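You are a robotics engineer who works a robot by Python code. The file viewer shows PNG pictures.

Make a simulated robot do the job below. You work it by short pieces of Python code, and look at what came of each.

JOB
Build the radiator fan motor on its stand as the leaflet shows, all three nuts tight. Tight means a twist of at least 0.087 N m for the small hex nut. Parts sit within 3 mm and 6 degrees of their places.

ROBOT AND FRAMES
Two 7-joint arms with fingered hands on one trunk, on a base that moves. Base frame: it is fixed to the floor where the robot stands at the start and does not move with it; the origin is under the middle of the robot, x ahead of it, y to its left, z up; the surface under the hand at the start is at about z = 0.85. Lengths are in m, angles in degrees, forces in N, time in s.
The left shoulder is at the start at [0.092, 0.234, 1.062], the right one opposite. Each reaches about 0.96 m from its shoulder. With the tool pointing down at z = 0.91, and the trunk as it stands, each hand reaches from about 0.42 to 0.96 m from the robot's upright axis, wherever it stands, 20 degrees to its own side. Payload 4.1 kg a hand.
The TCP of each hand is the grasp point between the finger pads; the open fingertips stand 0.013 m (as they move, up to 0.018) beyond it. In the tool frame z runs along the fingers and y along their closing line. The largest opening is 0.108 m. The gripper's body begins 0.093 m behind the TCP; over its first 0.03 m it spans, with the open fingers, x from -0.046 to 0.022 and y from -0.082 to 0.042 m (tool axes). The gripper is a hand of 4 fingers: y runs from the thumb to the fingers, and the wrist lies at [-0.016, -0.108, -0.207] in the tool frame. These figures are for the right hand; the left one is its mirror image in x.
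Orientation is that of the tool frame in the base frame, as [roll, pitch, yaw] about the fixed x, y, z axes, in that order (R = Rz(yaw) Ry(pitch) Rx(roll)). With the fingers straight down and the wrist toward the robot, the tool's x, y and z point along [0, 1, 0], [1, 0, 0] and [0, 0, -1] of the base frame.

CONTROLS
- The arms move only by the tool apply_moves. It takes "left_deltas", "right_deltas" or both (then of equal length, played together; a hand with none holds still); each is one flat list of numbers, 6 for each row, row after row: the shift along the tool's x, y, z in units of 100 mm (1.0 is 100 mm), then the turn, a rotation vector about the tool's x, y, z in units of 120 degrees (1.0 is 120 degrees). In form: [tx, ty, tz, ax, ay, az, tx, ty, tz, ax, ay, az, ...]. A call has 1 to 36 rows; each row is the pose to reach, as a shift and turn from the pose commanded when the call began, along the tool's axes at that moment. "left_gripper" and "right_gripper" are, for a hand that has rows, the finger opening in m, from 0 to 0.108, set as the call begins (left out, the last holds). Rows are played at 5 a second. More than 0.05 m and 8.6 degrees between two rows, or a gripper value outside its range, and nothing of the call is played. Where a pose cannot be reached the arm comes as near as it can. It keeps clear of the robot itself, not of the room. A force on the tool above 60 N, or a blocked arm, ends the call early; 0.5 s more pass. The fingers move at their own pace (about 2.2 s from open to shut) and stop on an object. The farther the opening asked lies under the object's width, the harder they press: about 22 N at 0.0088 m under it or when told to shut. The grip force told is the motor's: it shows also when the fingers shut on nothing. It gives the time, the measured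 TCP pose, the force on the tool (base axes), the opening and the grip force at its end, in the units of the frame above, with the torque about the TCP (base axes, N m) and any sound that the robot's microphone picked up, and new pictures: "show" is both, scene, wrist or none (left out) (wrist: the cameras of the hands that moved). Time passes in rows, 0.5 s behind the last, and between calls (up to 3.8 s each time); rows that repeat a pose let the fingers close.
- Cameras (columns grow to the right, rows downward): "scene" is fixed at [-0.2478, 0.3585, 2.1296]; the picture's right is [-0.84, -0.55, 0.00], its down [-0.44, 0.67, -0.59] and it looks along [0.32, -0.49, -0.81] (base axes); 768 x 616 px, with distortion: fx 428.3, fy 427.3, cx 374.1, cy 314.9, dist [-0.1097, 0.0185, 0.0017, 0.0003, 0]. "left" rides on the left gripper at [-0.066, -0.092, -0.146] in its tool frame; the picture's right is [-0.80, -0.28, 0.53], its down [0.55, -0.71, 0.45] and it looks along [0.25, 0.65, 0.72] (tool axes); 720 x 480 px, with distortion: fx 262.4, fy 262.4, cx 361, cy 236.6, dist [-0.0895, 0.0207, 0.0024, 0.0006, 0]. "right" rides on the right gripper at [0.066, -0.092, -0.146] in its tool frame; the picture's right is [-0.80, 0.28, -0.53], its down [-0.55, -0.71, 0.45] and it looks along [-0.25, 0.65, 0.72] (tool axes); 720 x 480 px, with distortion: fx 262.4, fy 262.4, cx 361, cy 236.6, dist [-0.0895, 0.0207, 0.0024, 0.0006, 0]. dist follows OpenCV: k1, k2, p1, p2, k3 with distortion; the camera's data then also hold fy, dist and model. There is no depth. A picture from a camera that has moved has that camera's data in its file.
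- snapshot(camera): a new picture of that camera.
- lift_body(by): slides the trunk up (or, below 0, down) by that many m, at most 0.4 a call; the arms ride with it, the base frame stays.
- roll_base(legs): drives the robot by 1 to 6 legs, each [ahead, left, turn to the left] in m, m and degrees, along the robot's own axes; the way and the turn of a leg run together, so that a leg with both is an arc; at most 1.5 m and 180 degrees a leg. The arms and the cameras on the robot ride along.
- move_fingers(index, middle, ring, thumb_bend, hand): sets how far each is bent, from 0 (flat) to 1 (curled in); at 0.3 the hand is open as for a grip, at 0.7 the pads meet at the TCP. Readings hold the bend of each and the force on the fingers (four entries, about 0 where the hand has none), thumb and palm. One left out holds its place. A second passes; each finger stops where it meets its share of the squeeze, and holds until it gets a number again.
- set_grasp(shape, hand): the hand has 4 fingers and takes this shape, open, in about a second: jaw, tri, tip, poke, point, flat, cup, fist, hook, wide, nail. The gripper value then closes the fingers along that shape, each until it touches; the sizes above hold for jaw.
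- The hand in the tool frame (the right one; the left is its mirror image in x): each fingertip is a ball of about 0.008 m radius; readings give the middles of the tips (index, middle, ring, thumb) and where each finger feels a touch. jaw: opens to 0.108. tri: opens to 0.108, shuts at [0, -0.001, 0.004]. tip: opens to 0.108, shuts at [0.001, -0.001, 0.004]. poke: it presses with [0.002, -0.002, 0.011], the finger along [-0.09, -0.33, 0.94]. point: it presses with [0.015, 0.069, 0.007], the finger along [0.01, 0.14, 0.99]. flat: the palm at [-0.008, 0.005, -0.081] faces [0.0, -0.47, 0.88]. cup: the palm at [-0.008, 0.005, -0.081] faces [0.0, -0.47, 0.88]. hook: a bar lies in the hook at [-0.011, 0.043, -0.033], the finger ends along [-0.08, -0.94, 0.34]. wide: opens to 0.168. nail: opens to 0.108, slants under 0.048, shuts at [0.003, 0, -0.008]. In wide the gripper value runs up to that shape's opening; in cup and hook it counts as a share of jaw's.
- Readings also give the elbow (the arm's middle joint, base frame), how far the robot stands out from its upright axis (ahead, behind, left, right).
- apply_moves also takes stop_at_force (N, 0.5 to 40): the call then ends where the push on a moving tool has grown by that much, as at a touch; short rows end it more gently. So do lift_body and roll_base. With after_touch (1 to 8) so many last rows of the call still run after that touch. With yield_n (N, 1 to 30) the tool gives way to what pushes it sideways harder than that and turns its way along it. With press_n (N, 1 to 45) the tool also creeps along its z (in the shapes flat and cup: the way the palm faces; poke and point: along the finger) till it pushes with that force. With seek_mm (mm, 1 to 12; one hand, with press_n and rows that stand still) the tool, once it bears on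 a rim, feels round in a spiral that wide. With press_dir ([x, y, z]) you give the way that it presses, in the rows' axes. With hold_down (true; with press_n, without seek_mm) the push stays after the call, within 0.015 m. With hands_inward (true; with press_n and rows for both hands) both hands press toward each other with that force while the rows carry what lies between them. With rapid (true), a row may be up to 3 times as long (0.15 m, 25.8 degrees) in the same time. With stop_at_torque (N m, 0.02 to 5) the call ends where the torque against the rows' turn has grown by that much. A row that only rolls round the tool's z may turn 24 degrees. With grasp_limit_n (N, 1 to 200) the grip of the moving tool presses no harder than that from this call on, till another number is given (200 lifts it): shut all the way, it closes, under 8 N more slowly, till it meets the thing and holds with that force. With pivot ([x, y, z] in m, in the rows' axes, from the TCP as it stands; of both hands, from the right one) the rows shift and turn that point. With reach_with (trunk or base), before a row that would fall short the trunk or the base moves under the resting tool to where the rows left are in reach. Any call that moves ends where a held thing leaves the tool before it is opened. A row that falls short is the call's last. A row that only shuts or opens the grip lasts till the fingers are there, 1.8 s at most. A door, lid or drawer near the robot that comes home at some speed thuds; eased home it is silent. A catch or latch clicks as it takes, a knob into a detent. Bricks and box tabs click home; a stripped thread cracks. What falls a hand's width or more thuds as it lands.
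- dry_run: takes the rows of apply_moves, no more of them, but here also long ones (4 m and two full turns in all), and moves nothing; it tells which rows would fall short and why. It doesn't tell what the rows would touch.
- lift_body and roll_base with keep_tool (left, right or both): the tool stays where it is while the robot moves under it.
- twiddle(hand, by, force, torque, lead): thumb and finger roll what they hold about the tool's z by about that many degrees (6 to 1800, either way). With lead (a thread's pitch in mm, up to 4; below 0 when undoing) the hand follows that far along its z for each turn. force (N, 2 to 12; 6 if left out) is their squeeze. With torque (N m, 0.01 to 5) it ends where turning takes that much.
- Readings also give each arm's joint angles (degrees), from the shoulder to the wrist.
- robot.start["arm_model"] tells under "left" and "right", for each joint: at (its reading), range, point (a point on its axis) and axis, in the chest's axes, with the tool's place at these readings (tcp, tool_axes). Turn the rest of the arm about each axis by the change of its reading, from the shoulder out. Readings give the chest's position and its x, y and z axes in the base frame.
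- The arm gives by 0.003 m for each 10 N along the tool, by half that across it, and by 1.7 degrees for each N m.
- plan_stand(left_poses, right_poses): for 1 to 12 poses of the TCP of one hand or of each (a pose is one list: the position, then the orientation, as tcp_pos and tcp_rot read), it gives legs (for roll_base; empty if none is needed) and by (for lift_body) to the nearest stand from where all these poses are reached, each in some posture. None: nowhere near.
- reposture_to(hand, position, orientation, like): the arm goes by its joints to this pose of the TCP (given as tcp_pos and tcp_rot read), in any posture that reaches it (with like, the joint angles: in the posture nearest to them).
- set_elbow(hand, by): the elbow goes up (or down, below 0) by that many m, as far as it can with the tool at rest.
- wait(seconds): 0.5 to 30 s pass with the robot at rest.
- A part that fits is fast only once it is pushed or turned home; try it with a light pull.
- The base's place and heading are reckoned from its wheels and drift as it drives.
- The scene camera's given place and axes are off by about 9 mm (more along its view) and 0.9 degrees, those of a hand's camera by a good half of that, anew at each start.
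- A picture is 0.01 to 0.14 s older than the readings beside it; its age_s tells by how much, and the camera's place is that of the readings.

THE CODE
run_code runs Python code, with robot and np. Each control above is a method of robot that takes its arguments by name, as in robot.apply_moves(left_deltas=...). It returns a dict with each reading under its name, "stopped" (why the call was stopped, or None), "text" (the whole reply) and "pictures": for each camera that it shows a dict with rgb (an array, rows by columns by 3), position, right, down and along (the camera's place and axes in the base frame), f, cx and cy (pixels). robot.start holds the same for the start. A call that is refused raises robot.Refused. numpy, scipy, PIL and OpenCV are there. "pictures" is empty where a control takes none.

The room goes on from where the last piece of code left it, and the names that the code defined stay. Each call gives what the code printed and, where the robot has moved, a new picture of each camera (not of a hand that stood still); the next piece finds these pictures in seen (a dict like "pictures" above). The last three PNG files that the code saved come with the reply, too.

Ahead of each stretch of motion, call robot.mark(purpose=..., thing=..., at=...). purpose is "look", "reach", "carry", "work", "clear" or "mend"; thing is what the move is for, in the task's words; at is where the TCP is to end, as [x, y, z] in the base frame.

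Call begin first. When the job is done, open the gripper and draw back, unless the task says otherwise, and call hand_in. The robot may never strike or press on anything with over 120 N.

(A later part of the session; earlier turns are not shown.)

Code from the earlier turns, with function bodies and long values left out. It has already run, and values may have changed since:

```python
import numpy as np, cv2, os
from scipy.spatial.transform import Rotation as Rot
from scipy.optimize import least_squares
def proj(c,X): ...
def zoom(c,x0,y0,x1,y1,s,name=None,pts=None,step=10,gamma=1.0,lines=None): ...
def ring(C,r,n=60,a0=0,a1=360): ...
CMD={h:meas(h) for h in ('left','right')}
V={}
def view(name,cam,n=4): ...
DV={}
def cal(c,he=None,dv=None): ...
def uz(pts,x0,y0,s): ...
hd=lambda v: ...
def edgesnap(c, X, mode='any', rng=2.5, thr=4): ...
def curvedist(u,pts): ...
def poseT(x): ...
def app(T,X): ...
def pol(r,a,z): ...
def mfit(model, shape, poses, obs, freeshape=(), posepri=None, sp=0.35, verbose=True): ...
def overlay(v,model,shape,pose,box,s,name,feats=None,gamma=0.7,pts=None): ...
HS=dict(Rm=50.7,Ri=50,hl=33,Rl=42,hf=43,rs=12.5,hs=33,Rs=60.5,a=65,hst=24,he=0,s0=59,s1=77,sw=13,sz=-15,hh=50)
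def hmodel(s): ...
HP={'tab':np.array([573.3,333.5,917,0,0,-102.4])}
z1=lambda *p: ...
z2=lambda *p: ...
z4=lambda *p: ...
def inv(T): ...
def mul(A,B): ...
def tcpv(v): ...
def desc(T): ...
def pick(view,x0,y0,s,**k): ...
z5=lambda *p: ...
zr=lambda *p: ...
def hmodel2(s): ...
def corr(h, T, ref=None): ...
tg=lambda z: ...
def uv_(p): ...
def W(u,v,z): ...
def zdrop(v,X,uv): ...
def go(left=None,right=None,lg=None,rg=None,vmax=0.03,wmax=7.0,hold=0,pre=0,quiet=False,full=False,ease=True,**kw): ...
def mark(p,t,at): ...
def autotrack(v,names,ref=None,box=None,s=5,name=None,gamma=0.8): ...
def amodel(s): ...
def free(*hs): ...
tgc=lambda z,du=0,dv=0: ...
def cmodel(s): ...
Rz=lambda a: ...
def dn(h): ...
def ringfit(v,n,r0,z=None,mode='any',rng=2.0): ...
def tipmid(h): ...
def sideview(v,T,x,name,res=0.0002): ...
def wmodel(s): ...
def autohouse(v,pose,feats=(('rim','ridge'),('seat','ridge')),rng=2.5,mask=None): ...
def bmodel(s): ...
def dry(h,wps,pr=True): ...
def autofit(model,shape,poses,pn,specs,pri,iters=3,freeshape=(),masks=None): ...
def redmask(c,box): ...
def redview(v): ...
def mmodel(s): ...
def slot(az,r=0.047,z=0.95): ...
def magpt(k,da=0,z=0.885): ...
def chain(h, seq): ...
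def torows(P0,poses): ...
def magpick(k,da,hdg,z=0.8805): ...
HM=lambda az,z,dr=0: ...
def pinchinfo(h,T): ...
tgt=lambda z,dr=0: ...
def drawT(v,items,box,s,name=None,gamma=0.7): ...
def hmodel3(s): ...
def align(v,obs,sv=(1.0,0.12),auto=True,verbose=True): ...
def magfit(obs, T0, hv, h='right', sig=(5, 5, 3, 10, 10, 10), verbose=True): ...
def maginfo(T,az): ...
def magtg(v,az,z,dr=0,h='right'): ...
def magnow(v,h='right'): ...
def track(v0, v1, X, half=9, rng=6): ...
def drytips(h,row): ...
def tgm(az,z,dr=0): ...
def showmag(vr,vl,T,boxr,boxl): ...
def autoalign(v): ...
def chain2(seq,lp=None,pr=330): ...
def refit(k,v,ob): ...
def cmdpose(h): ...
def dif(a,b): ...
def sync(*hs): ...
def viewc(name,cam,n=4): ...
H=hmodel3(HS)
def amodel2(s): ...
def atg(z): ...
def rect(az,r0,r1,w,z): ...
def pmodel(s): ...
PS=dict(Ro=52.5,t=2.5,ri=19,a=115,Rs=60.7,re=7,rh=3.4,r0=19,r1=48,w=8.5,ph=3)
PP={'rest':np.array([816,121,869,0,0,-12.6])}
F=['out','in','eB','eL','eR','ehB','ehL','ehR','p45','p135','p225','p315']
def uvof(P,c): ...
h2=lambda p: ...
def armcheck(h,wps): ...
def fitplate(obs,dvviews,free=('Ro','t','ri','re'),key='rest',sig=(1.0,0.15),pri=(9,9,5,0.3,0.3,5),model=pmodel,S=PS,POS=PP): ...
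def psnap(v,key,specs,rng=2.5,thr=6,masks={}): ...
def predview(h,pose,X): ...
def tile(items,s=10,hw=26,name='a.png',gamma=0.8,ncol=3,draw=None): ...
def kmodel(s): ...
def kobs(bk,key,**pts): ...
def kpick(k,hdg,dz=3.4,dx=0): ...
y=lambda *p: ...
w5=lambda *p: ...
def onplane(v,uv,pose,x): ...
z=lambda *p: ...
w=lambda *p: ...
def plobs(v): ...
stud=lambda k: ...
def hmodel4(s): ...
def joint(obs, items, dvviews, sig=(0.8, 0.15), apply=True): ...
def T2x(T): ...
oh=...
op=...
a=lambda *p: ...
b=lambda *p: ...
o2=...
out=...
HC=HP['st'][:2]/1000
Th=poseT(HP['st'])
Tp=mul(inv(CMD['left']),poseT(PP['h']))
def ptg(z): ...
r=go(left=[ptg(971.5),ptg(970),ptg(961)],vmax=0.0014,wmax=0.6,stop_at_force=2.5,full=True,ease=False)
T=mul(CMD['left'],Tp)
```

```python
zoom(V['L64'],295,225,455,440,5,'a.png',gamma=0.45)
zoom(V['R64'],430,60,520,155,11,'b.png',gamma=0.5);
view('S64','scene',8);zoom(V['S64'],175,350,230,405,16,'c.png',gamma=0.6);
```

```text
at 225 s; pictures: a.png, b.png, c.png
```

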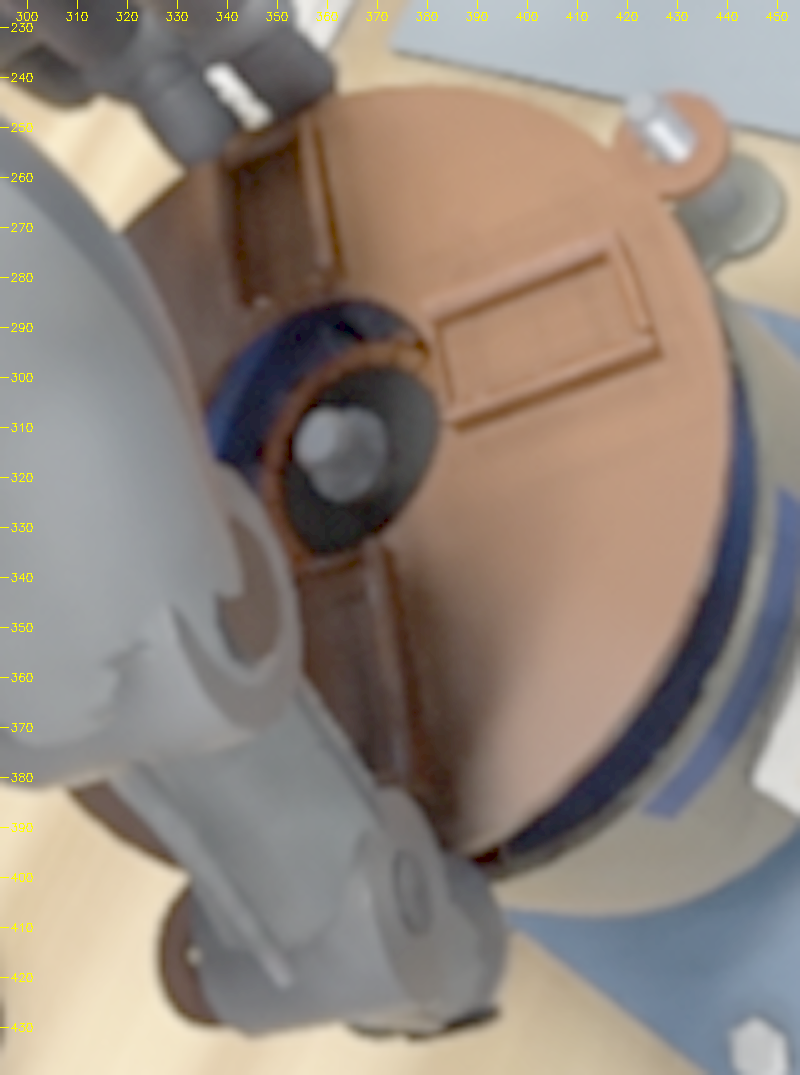

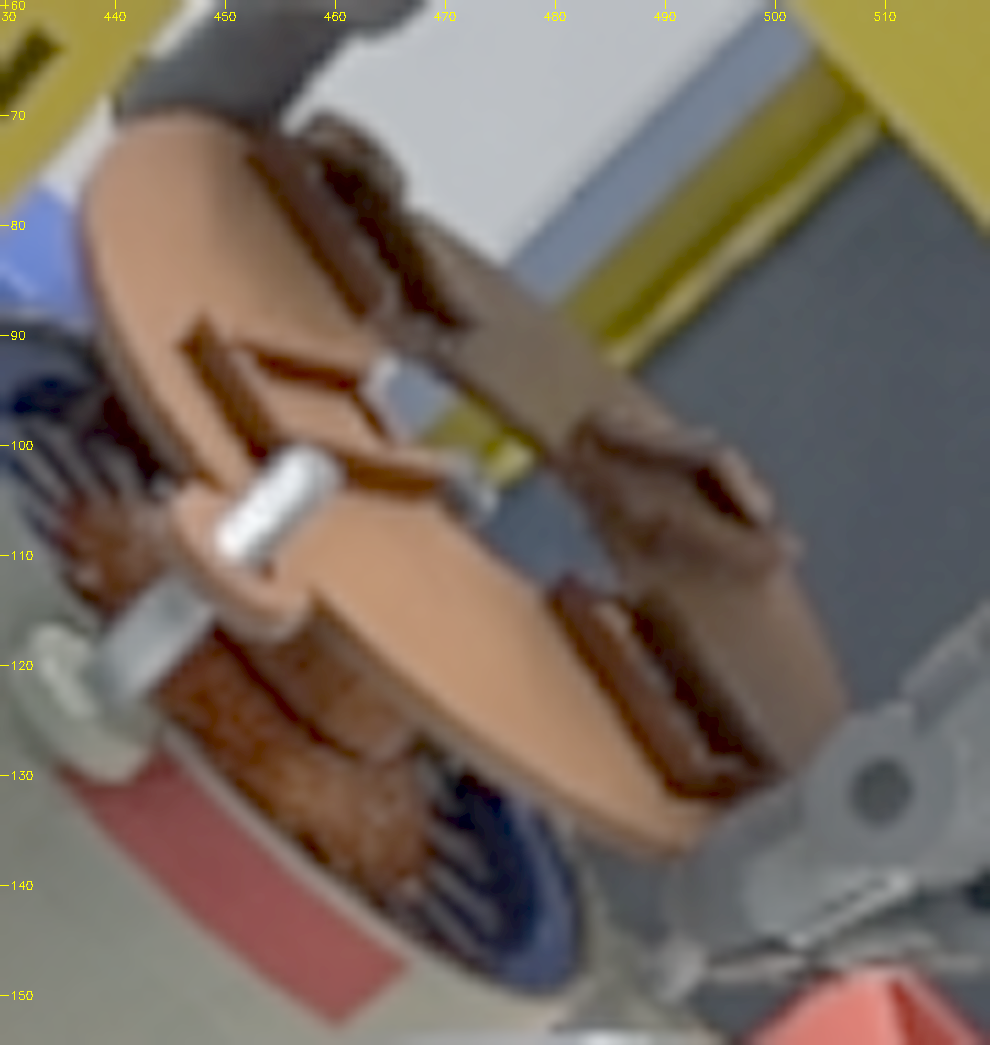

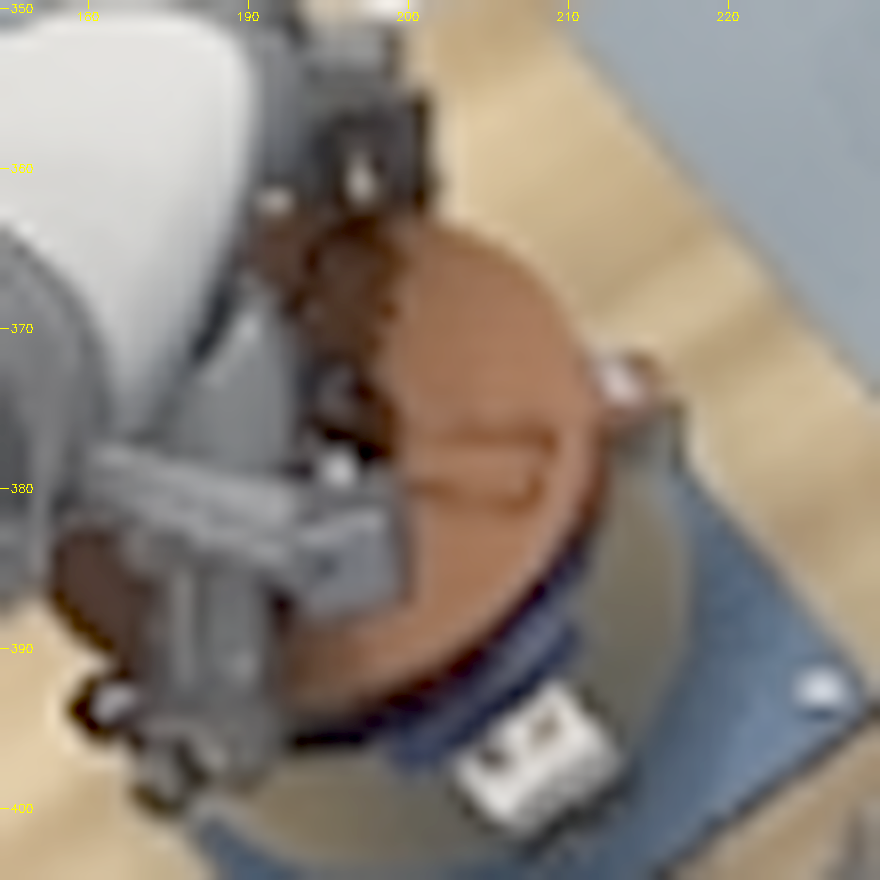

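```python
a=lambda *p:uz(p,295,225,5);b=lambda *p:uz(p,430,60,11)
op=[('L64','t','out',a((140,215),(185,180),(350,95),(420,85),(500,95),(580,130),(75,800),(130,845),(175,870))),('L64','t','outb',a((720,320),(733,420),(715,560),(660,690),(580,780),(490,840))),
('L64','t','in',a((210,430),(245,360),(300,310),(350,298),(400,315),(437,380),(436,445),(410,505))),('L64','t','eR',a((615,140),(690,92),(722,118))),('L64','t','eL',a((158,960),(170,910),(175,1005),(205,1025))),
('R64','t','out',b((160,112),(440,228),(520,288),(620,370),(690,430),(800,570),(845,690))),('R64','t','outb',b((82,220),(100,340),(160,455),(370,690),(470,765),(580,830),(670,857))),('R64','t','eL',b((300,130),(330,113),(375,135),(403,185))),('R64','t','hR',b((240,543))[0])]
PP['t']=T2x(mul(CMD['left'],Tp))+[0,0,0,7,-5,0]
out=joint(op,{'t':(pmodel,PS,PP,(3,3,3,10,10,3))},[]);PP['t']=out['t'];T=poseT(PP['t'])
for k,s_ in (('hR','studA'),('hL','studB'),('hB','studC')):
    for dz in (0,-2.6):
        print(k,np.round((app(T,(pmodel(PS)[k]+[0,0,dz])/1000)-app(Th,H[s_]/1000))*1000,2),end=' ')
    print()
drawT('L64',[(pmodel,PS,T,F[:8]),(hmodel4,HS,Th,['axA','axB'])],(295,225,455,440),5,'a.png',gamma=0.45);
drawT('R64',[(pmodel,PS,T,F[:8]),(hmodel4,HS,Th,['studA','studB','studC'])],(430,60,520,155),11,'b.png',gamma=0.5);
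```

```text
L64 t out n 9 mean -0.40 rms 0.52
   L64 t outb n 6 mean 0.20 rms 0.67
   L64 t in n 8 mean -1.28 rms 1.52
   L64 t eR n 3 mean -0.25 rms 0.40
   L64 t eL n 4 mean -0.51 rms 0.69
   R64 t out n 7 mean 0.76 rms 1.13
   R64 t outb n 7 mean -0.43 rms 0.82
   R64 t eL n 4 mean 0.21 rms 0.47
   R64 t hR [0. 1.]
t [556.32 147.98 963.96   4.95  -6.36 -12.97] +- [0.09 0.07 0.1  0.13 0.19 0.16]
hR [  0.69  -0.39 -10.78] hR [  0.98  -0.17 -13.36] 
hL [-1.06 -0.64  1.18] hL [-0.77 -0.42 -1.39] 
hB [-0.38 -0.    2.83] hB [-0.09  0.22  0.26]
at 225 s; pictures: a.png, b.png
```

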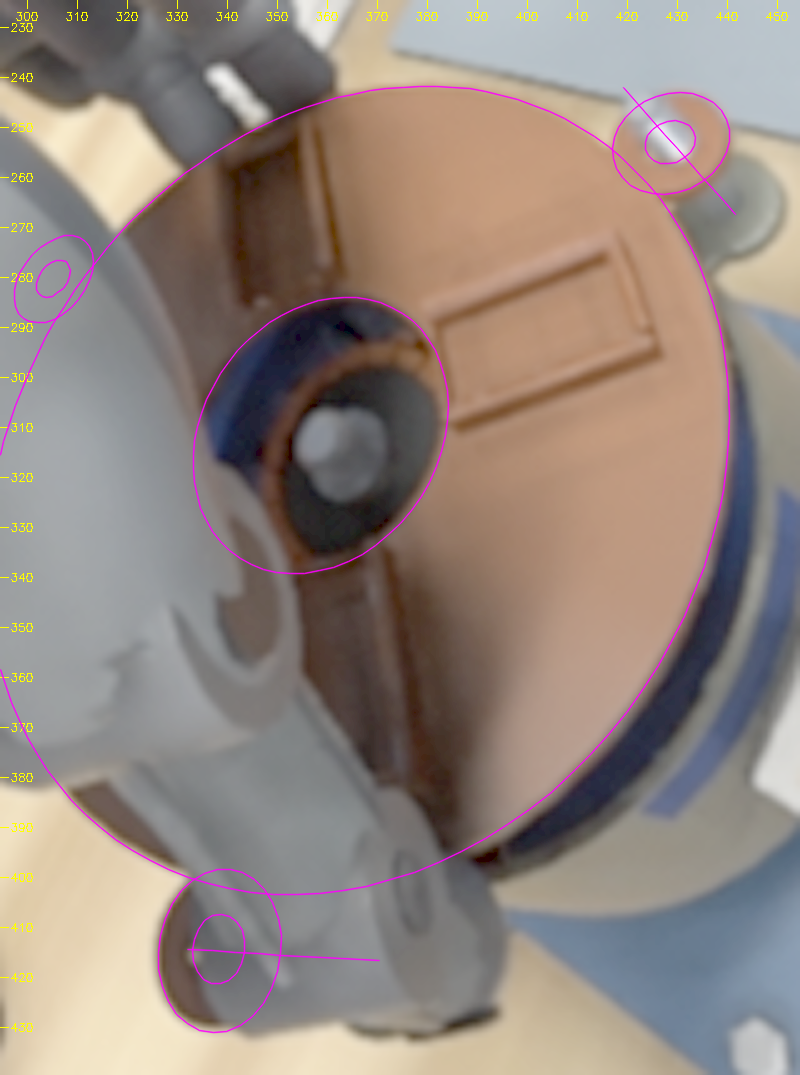

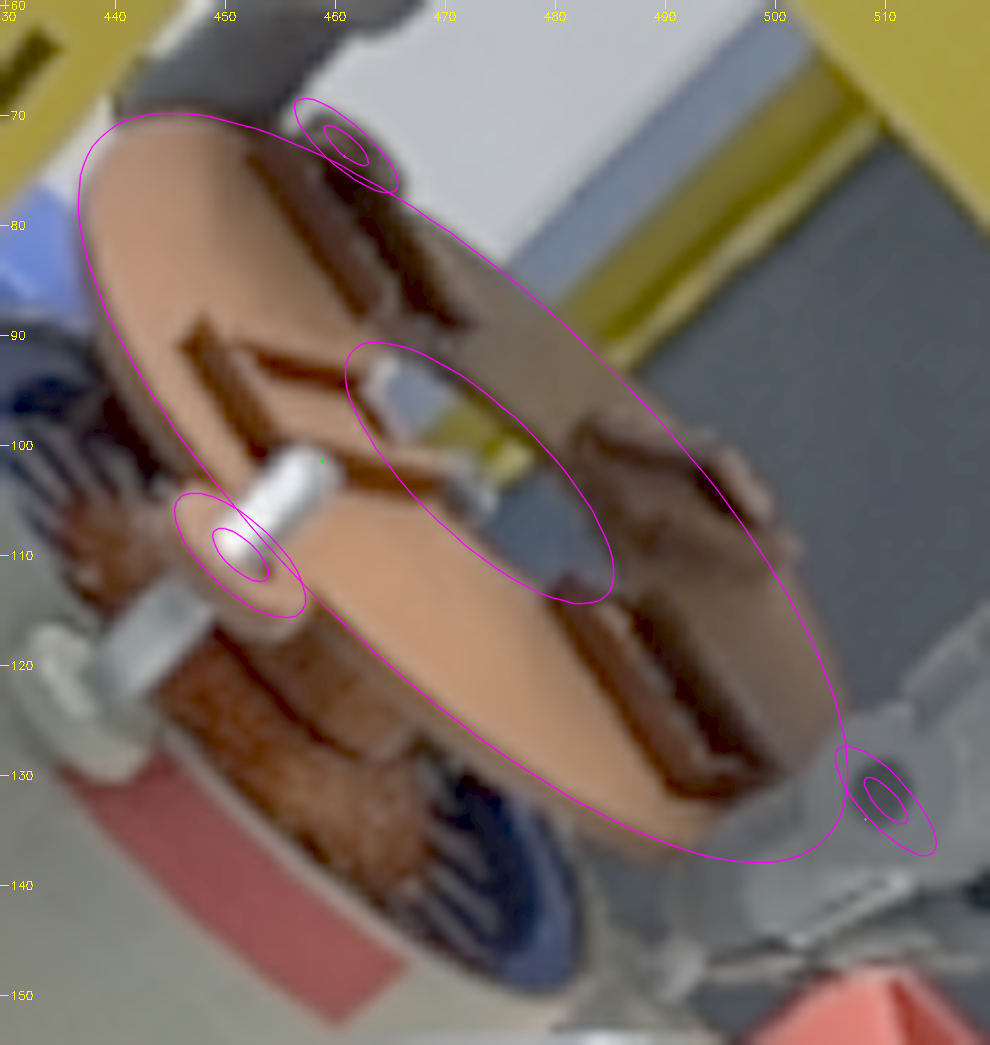

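```python
PM=pmodel(PS);Tp=mul(inv(CMD['left']),poseT(PP['t']));SA=app(Th,H['studA']/1000)
def ptilt(zR,zB,yaw,d=(0,0)):
    tilt=np.degrees(np.arcsin((zB-zR)/96.6));ax=np.array([0.614,-0.789]);T=poseT([0,0,0,*(tilt*ax),yaw])
    p=np.r_[SA[:2]+np.array(d)/1000,zR/1000]-T[1]@(PM['hR']/1000);return p,T[1]
Tt=ptilt(963.3,969.6,-13.8)
for k,s_ in (('hR','studA'),('hL','studB'),('hB','studC')): print(k,np.round((app(Tt,PM[k]/1000)-app(Th,H[s_]/1000))*1000,2))
tg=mul(Tt,inv(Tp));print(dif(tg,CMD['left']));dry('left',[tg])
mark('mend','brush plate',tg[0])
r=go(left=[tg],vmax=0.001,wmax=1.0,hold=2,full=True)
viewc('L65','left');viewc('R65','right');DV['L65']=DV['L63'];DV['R65']=DV['R63']
T=mul(CMD['left'],Tp)
drawT('L65',[(pmodel,PS,T,F[:8]),(hmodel4,HS,Th,['axA','axB'])],(295,225,455,440),5,'a.png',gamma=0.45);
drawT('R65',[(pmodel,PS,T,F[:8]),(hmodel4,HS,Th,['studA','studB','studC'])],(430,60,520,155),11,'b.png',gamma=0.5);
```

```text
hR [ 0.   -0.   -3.19]
hL [ 0.32 -0.21  2.44]
hB [ 0.01 -0.55  3.12]
(array([0.18, 0.04, 3.43]), array([-2.59,  3.46, -0.83]))
every row is in reach
t 227.0 stopped: None
  > left joints allow a turn about the tool's z of: [340.0, -10.0]
left [0.5621, 0.1364, 0.9679] [174.8, 2.8, 37.4] F [-1.7, -0.2, 1.0] T [0.01, 0.03, 0.04] open 0.1055 grip 4.4
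   tips [[-0.0094, 0.0459, 0.0037], [0.0095, 0.0482, 0.0033], [0.0284, 0.071, -0.0051], [0.0093, -0.0725, -0.0048]] ff [2.7, 2.0, 0.1, 0.0, 5.0, 0.0] bend [0.42, 0.41, 0.25, 0.0] 
   q [113.6, 69.3, -130.8, 113.1, -42.7, 10.5, 149.4] elbow [0.3312, 0.4787, 1.3375]
   meas-cmd mm [0.3 0.4 0.8] deg [ 0.11  0.02 -0.13] meanF [-1.22, 0.0, 0.43] touch [[-0.0074, 0.0405, 0.0036], [0.0085, 0.0422, 0.0028], None, [0.0082, -0.0657, -0.0067]]
at 227 s; pictures: scene, left, a.png, b.png
```

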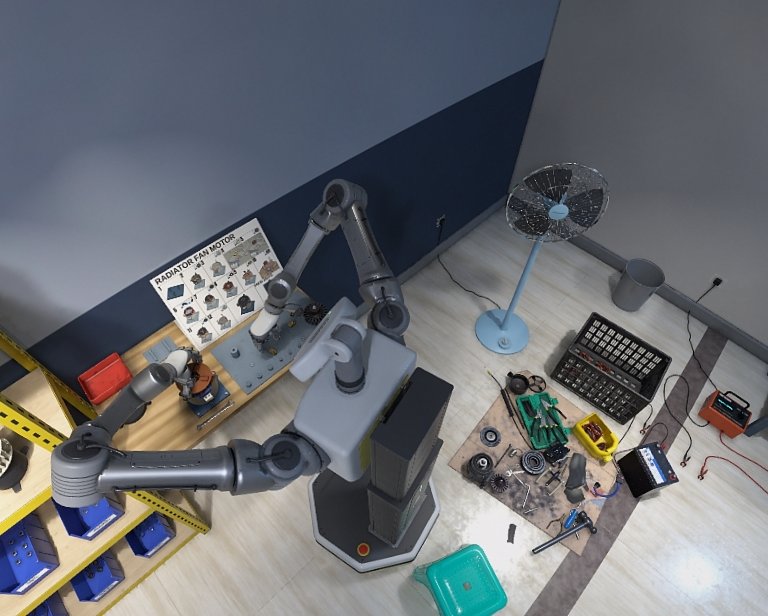

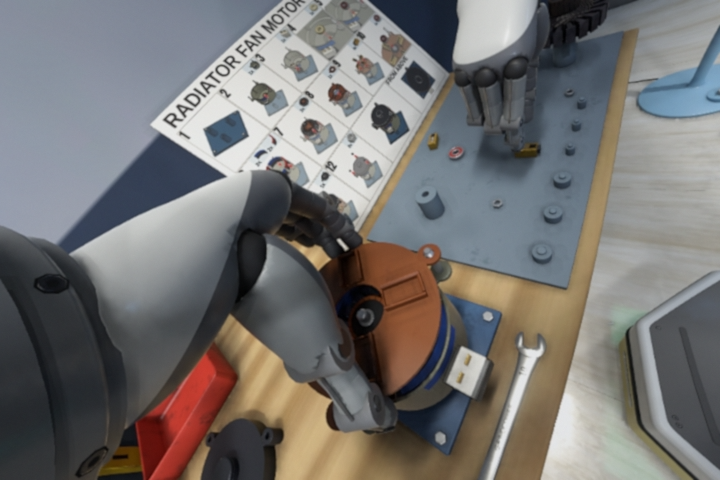

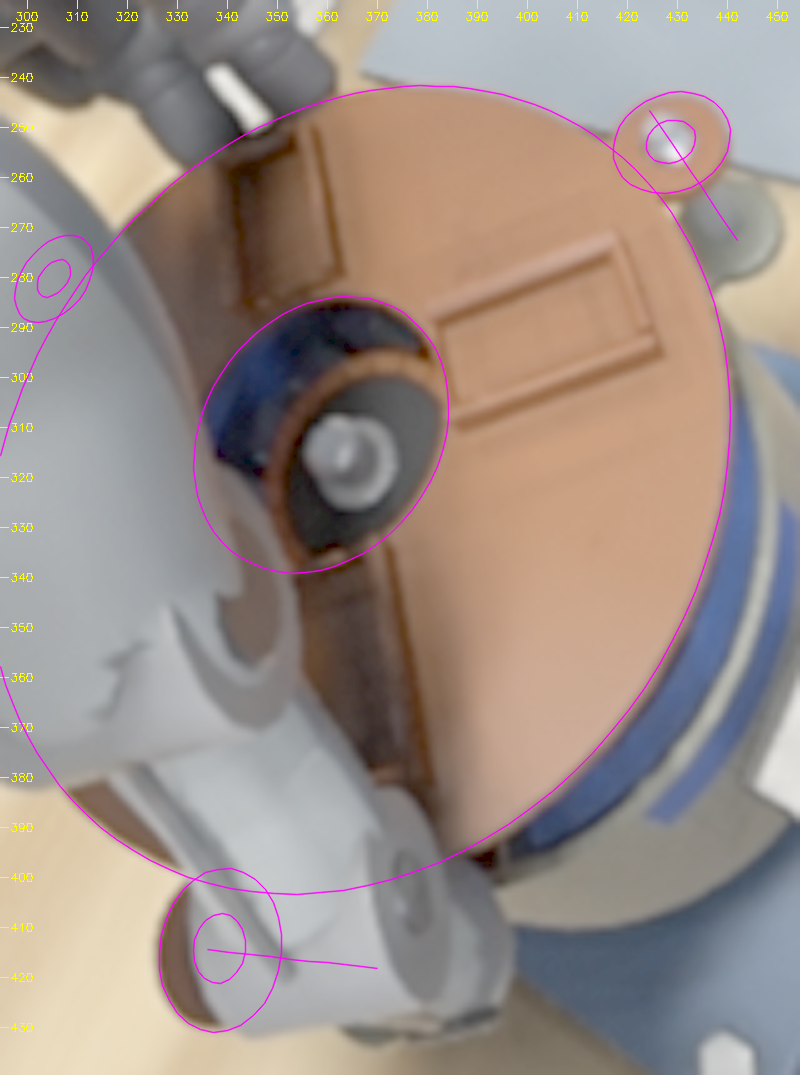

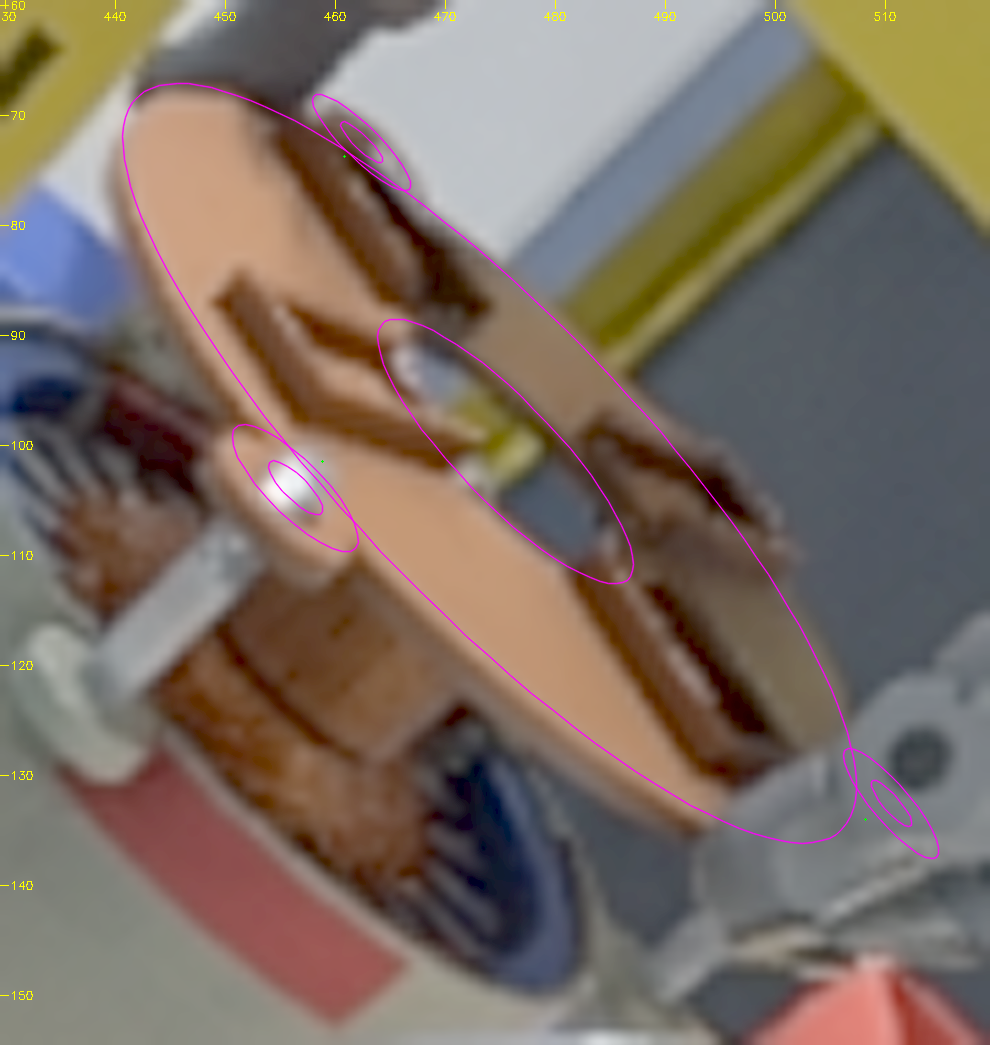

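```python
p,R=CMD['left']
r=go(left=[(p+[-0.0008,0.0001,0],R)],hold=3,full=True)
viewc('L66','left');viewc('R66','right');DV['L66']=DV['L63'];DV['R66']=DV['R63']
T=mul(CMD['left'],Tp)
drawT('L66',[(pmodel,PS,T,F[:8]),(hmodel4,HS,Th,['axA','axB'])],(295,225,455,440),5,'a.png',gamma=0.45);
drawT('R66',[(pmodel,PS,T,F[:8]),(hmodel4,HS,Th,['studA','studB','studC'])],(430,60,520,155),11,'b.png',gamma=0.5);
```

```text
t 227.9 stopped: None
  > left joints allow a turn about the tool's z of: [340.0, -10.0]
left [0.5618, 0.1369, 0.9681] [174.8, 2.8, 37.4] F [-0.9, 0.5, -0.4] T [0.02, 0.02, 0.02] open 0.1055 grip 4.6
   tips [[-0.0094, 0.0459, 0.0037], [0.0095, 0.0482, 0.0033], [0.0284, 0.071, -0.0051], [0.0093, -0.0725, -0.0048]] ff [2.7, 1.9, 0.1, 0.1, 4.7, 0.1] bend [0.42, 0.41, 0.25, 0.0] 
   q [113.6, 69.4, -130.8, 113.2, -42.7, 10.5, 149.4] elbow [0.3276, 0.4797, 1.3403]
   meas-cmd mm [0.8 0.8 1. ] deg [ 0.11  0.02 -0.13] meanF [-0.4, -0.09, 0.16] touch [[-0.0068, 0.0414, 0.0036], [0.0094, 0.0423, 0.0032], None, [0.0094, -0.0663, -0.0055]]
at 228 s; pictures: scene, a.png, b.png
```

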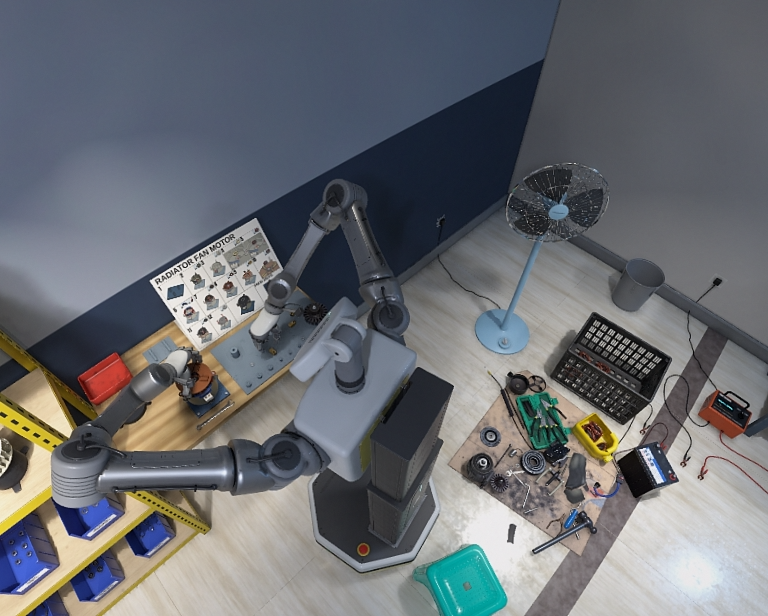

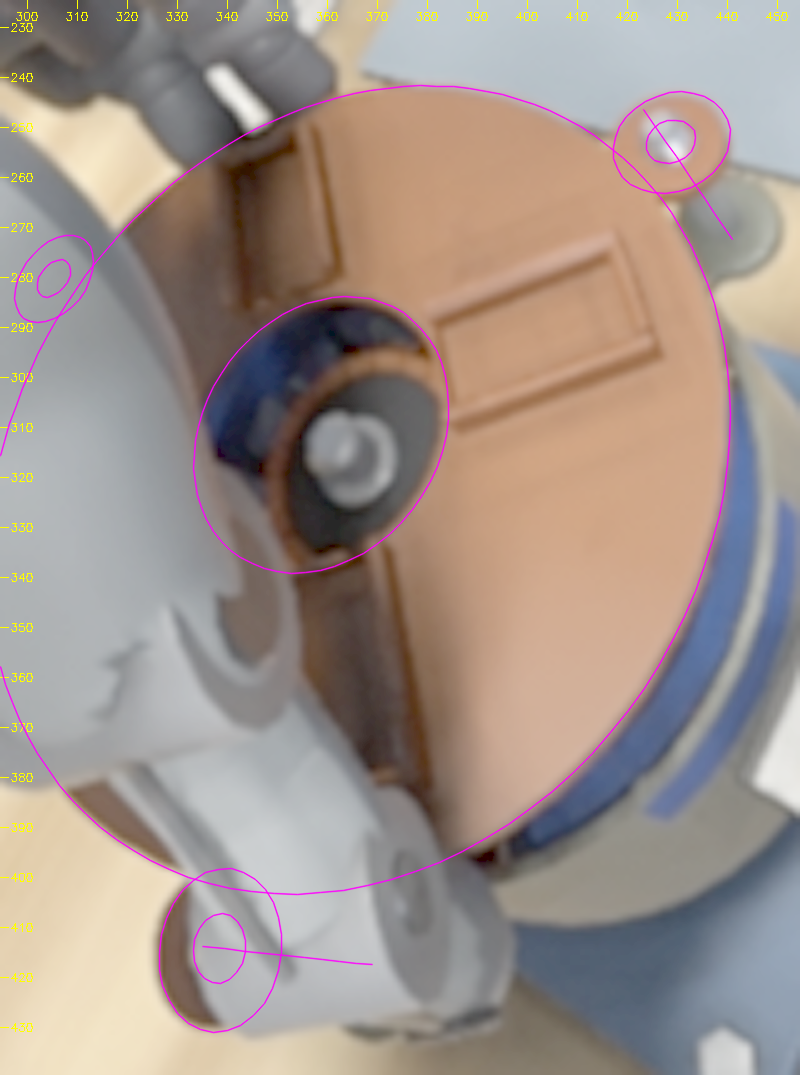

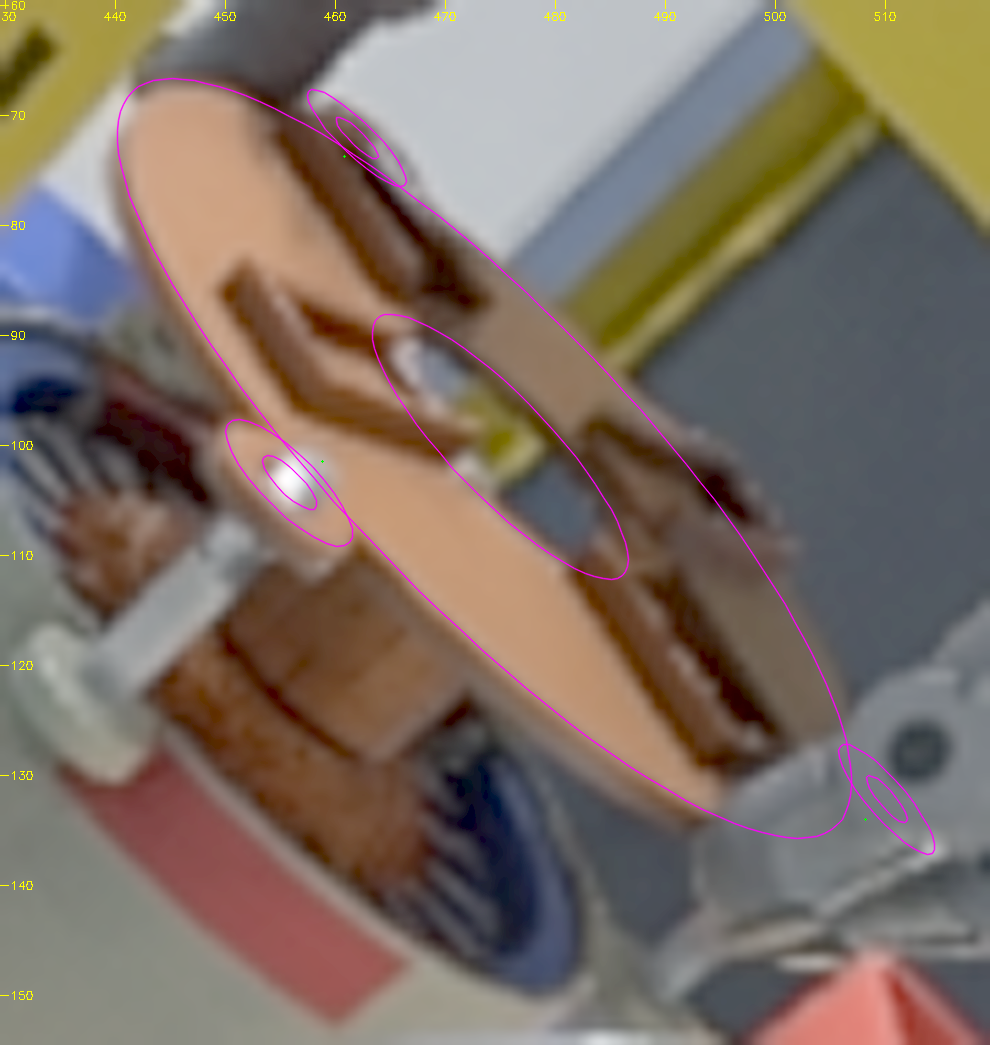

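```python
tg=mul(ptilt(963.3,964.3,-13.8,(-1.1,0.1)),inv(Tp));print(dif(tg,CMD['left']))
r=go(left=[tg],vmax=0.0008,wmax=0.7,hold=2,full=True,ease=False)
viewc('L67','left');viewc('R67','right');DV['L67']=DV['L63'];DV['R67']=DV['R63']
T=mul(CMD['left'],Tp)
drawT('L67',[(pmodel,PS,T,F[:8]),(hmodel4,HS,Th,['axA','axB'])],(295,225,455,440),5,'a.png',gamma=0.45);
drawT('R67',[(pmodel,PS,T,F[:8]),(hmodel4,HS,Th,['studA','studB','studC'])],(430,60,520,155),11,'b.png',gamma=0.5);
```

```text
(array([-0.2 ,  0.08, -3.05]), array([-1.93,  2.48,  0.  ]))
t 229.7 stopped: None
  > left joints allow a turn about the tool's z of: [350.0, -10.0]
left [0.5626, 0.1356, 0.9647] [174.7, 6.0, 37.3] F [-0.7, -0.8, -0.2] T [-0.04, -0.01, 0.02] open 0.1013 grip 3.1
   tips [[-0.008, 0.0419, 0.0037], [0.0092, 0.0484, 0.0023], [0.0284, 0.071, -0.0051], [0.0081, -0.0723, -0.0035]] ff [1.4, 1.6, 0.0, 0.2, 3.1, 0.0] bend [0.45, 0.4, 0.25, 0.0] 
   q [109.3, 70.6, -126.5, 112.1, -40.0, 13.4, 146.8] elbow [0.3317, 0.4933, 1.3215]
   meas-cmd mm [ 1.8 -0.6  0.6] deg [ 0.01  0.02 -0.23] meanF [-0.75, -0.39, 0.19] touch [[-0.0062, 0.0406, 0.0086], [0.0109, 0.0415, 0.0051], None, [0.0086, -0.0649, -0.0067]]
at 230 s; pictures: scene, left, a.png, b.png
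```

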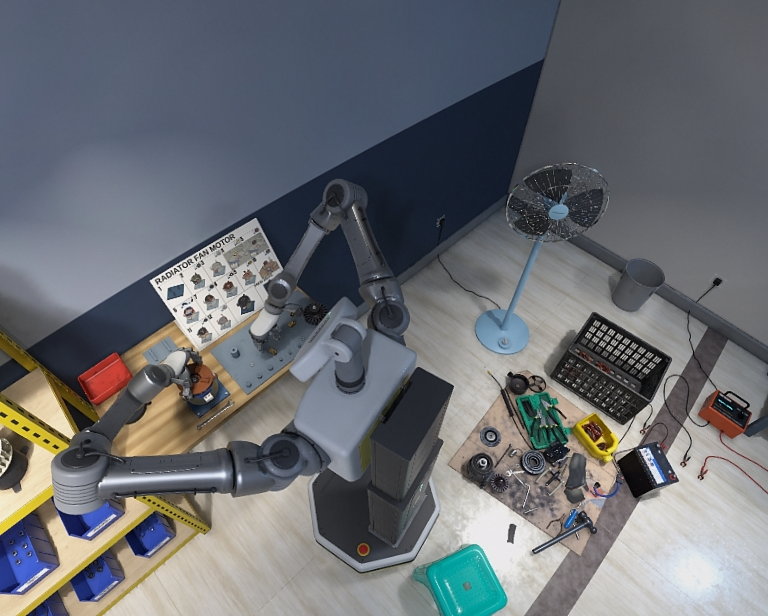

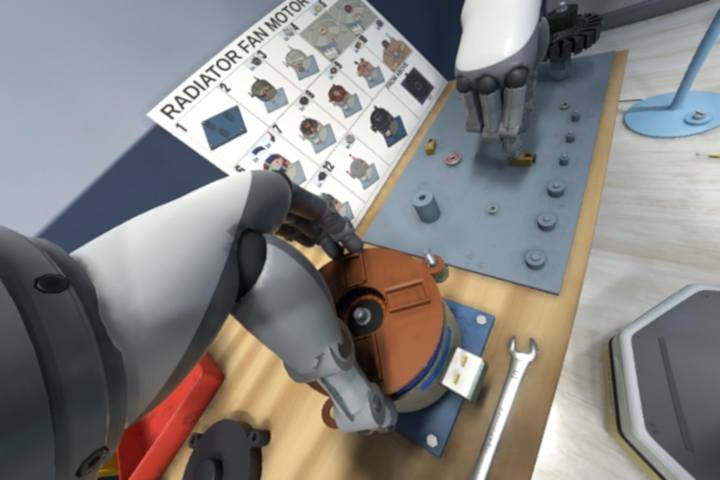

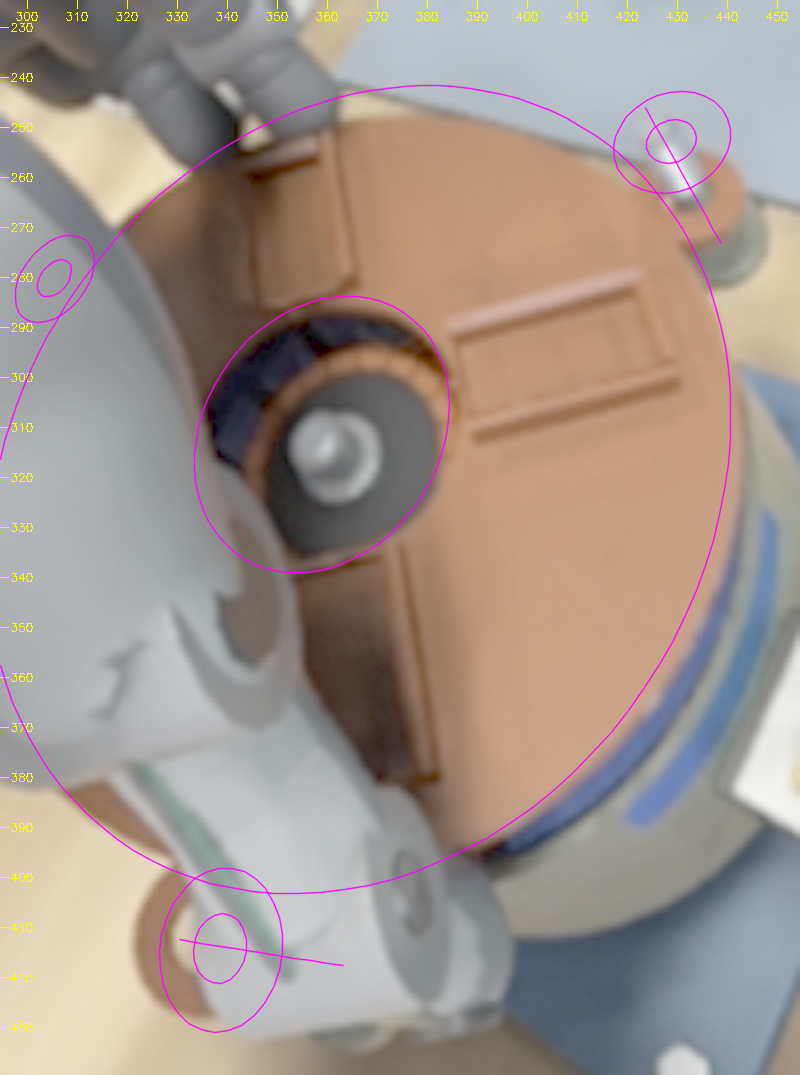

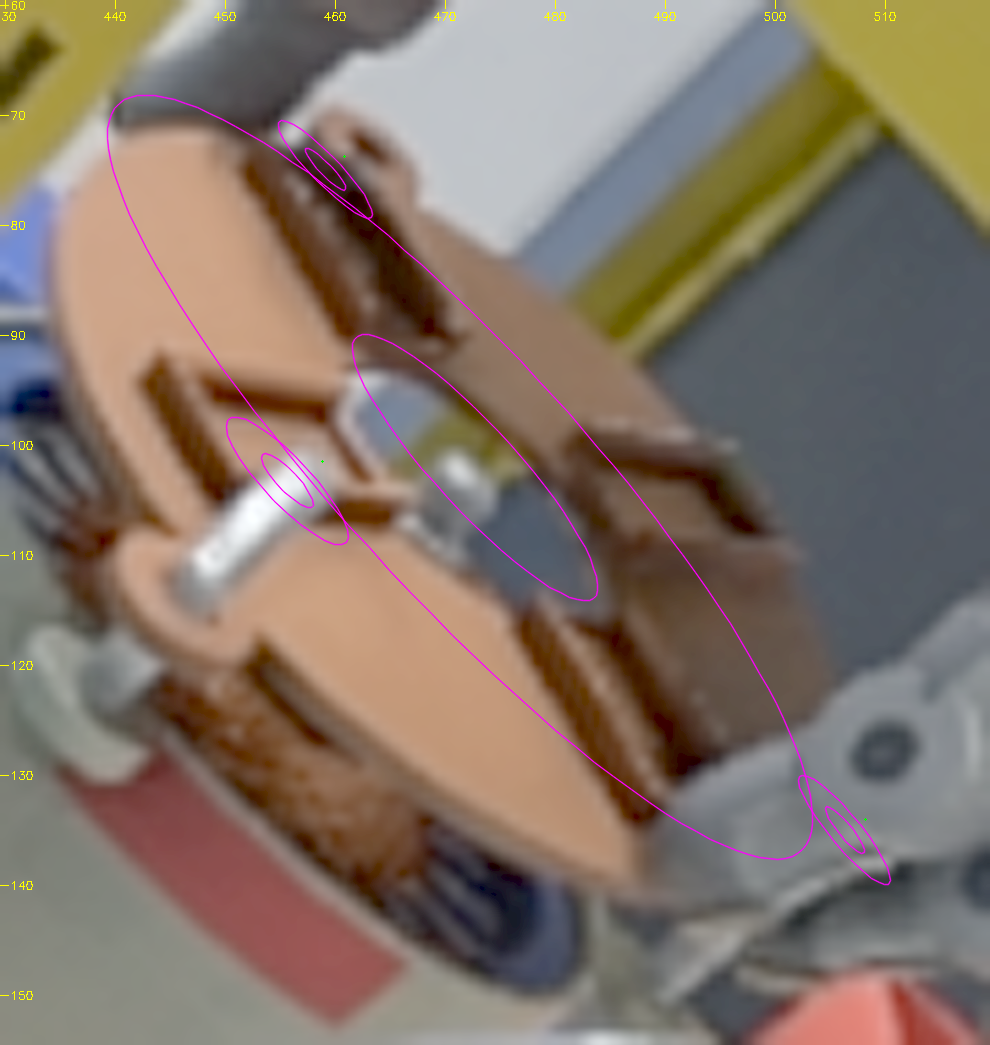

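```python
zoom(V['L67'],295,225,455,440,5,'a.png',gamma=0.6)
zoom(V['R67'],430,60,520,155,11,'b.png',gamma=0.6);
view('S67','scene',8);zoom(V['S67'],175,350,230,405,16,'c.png',gamma=0.6);
```

```text
at 230 s; pictures: a.png, b.png, c.png
```

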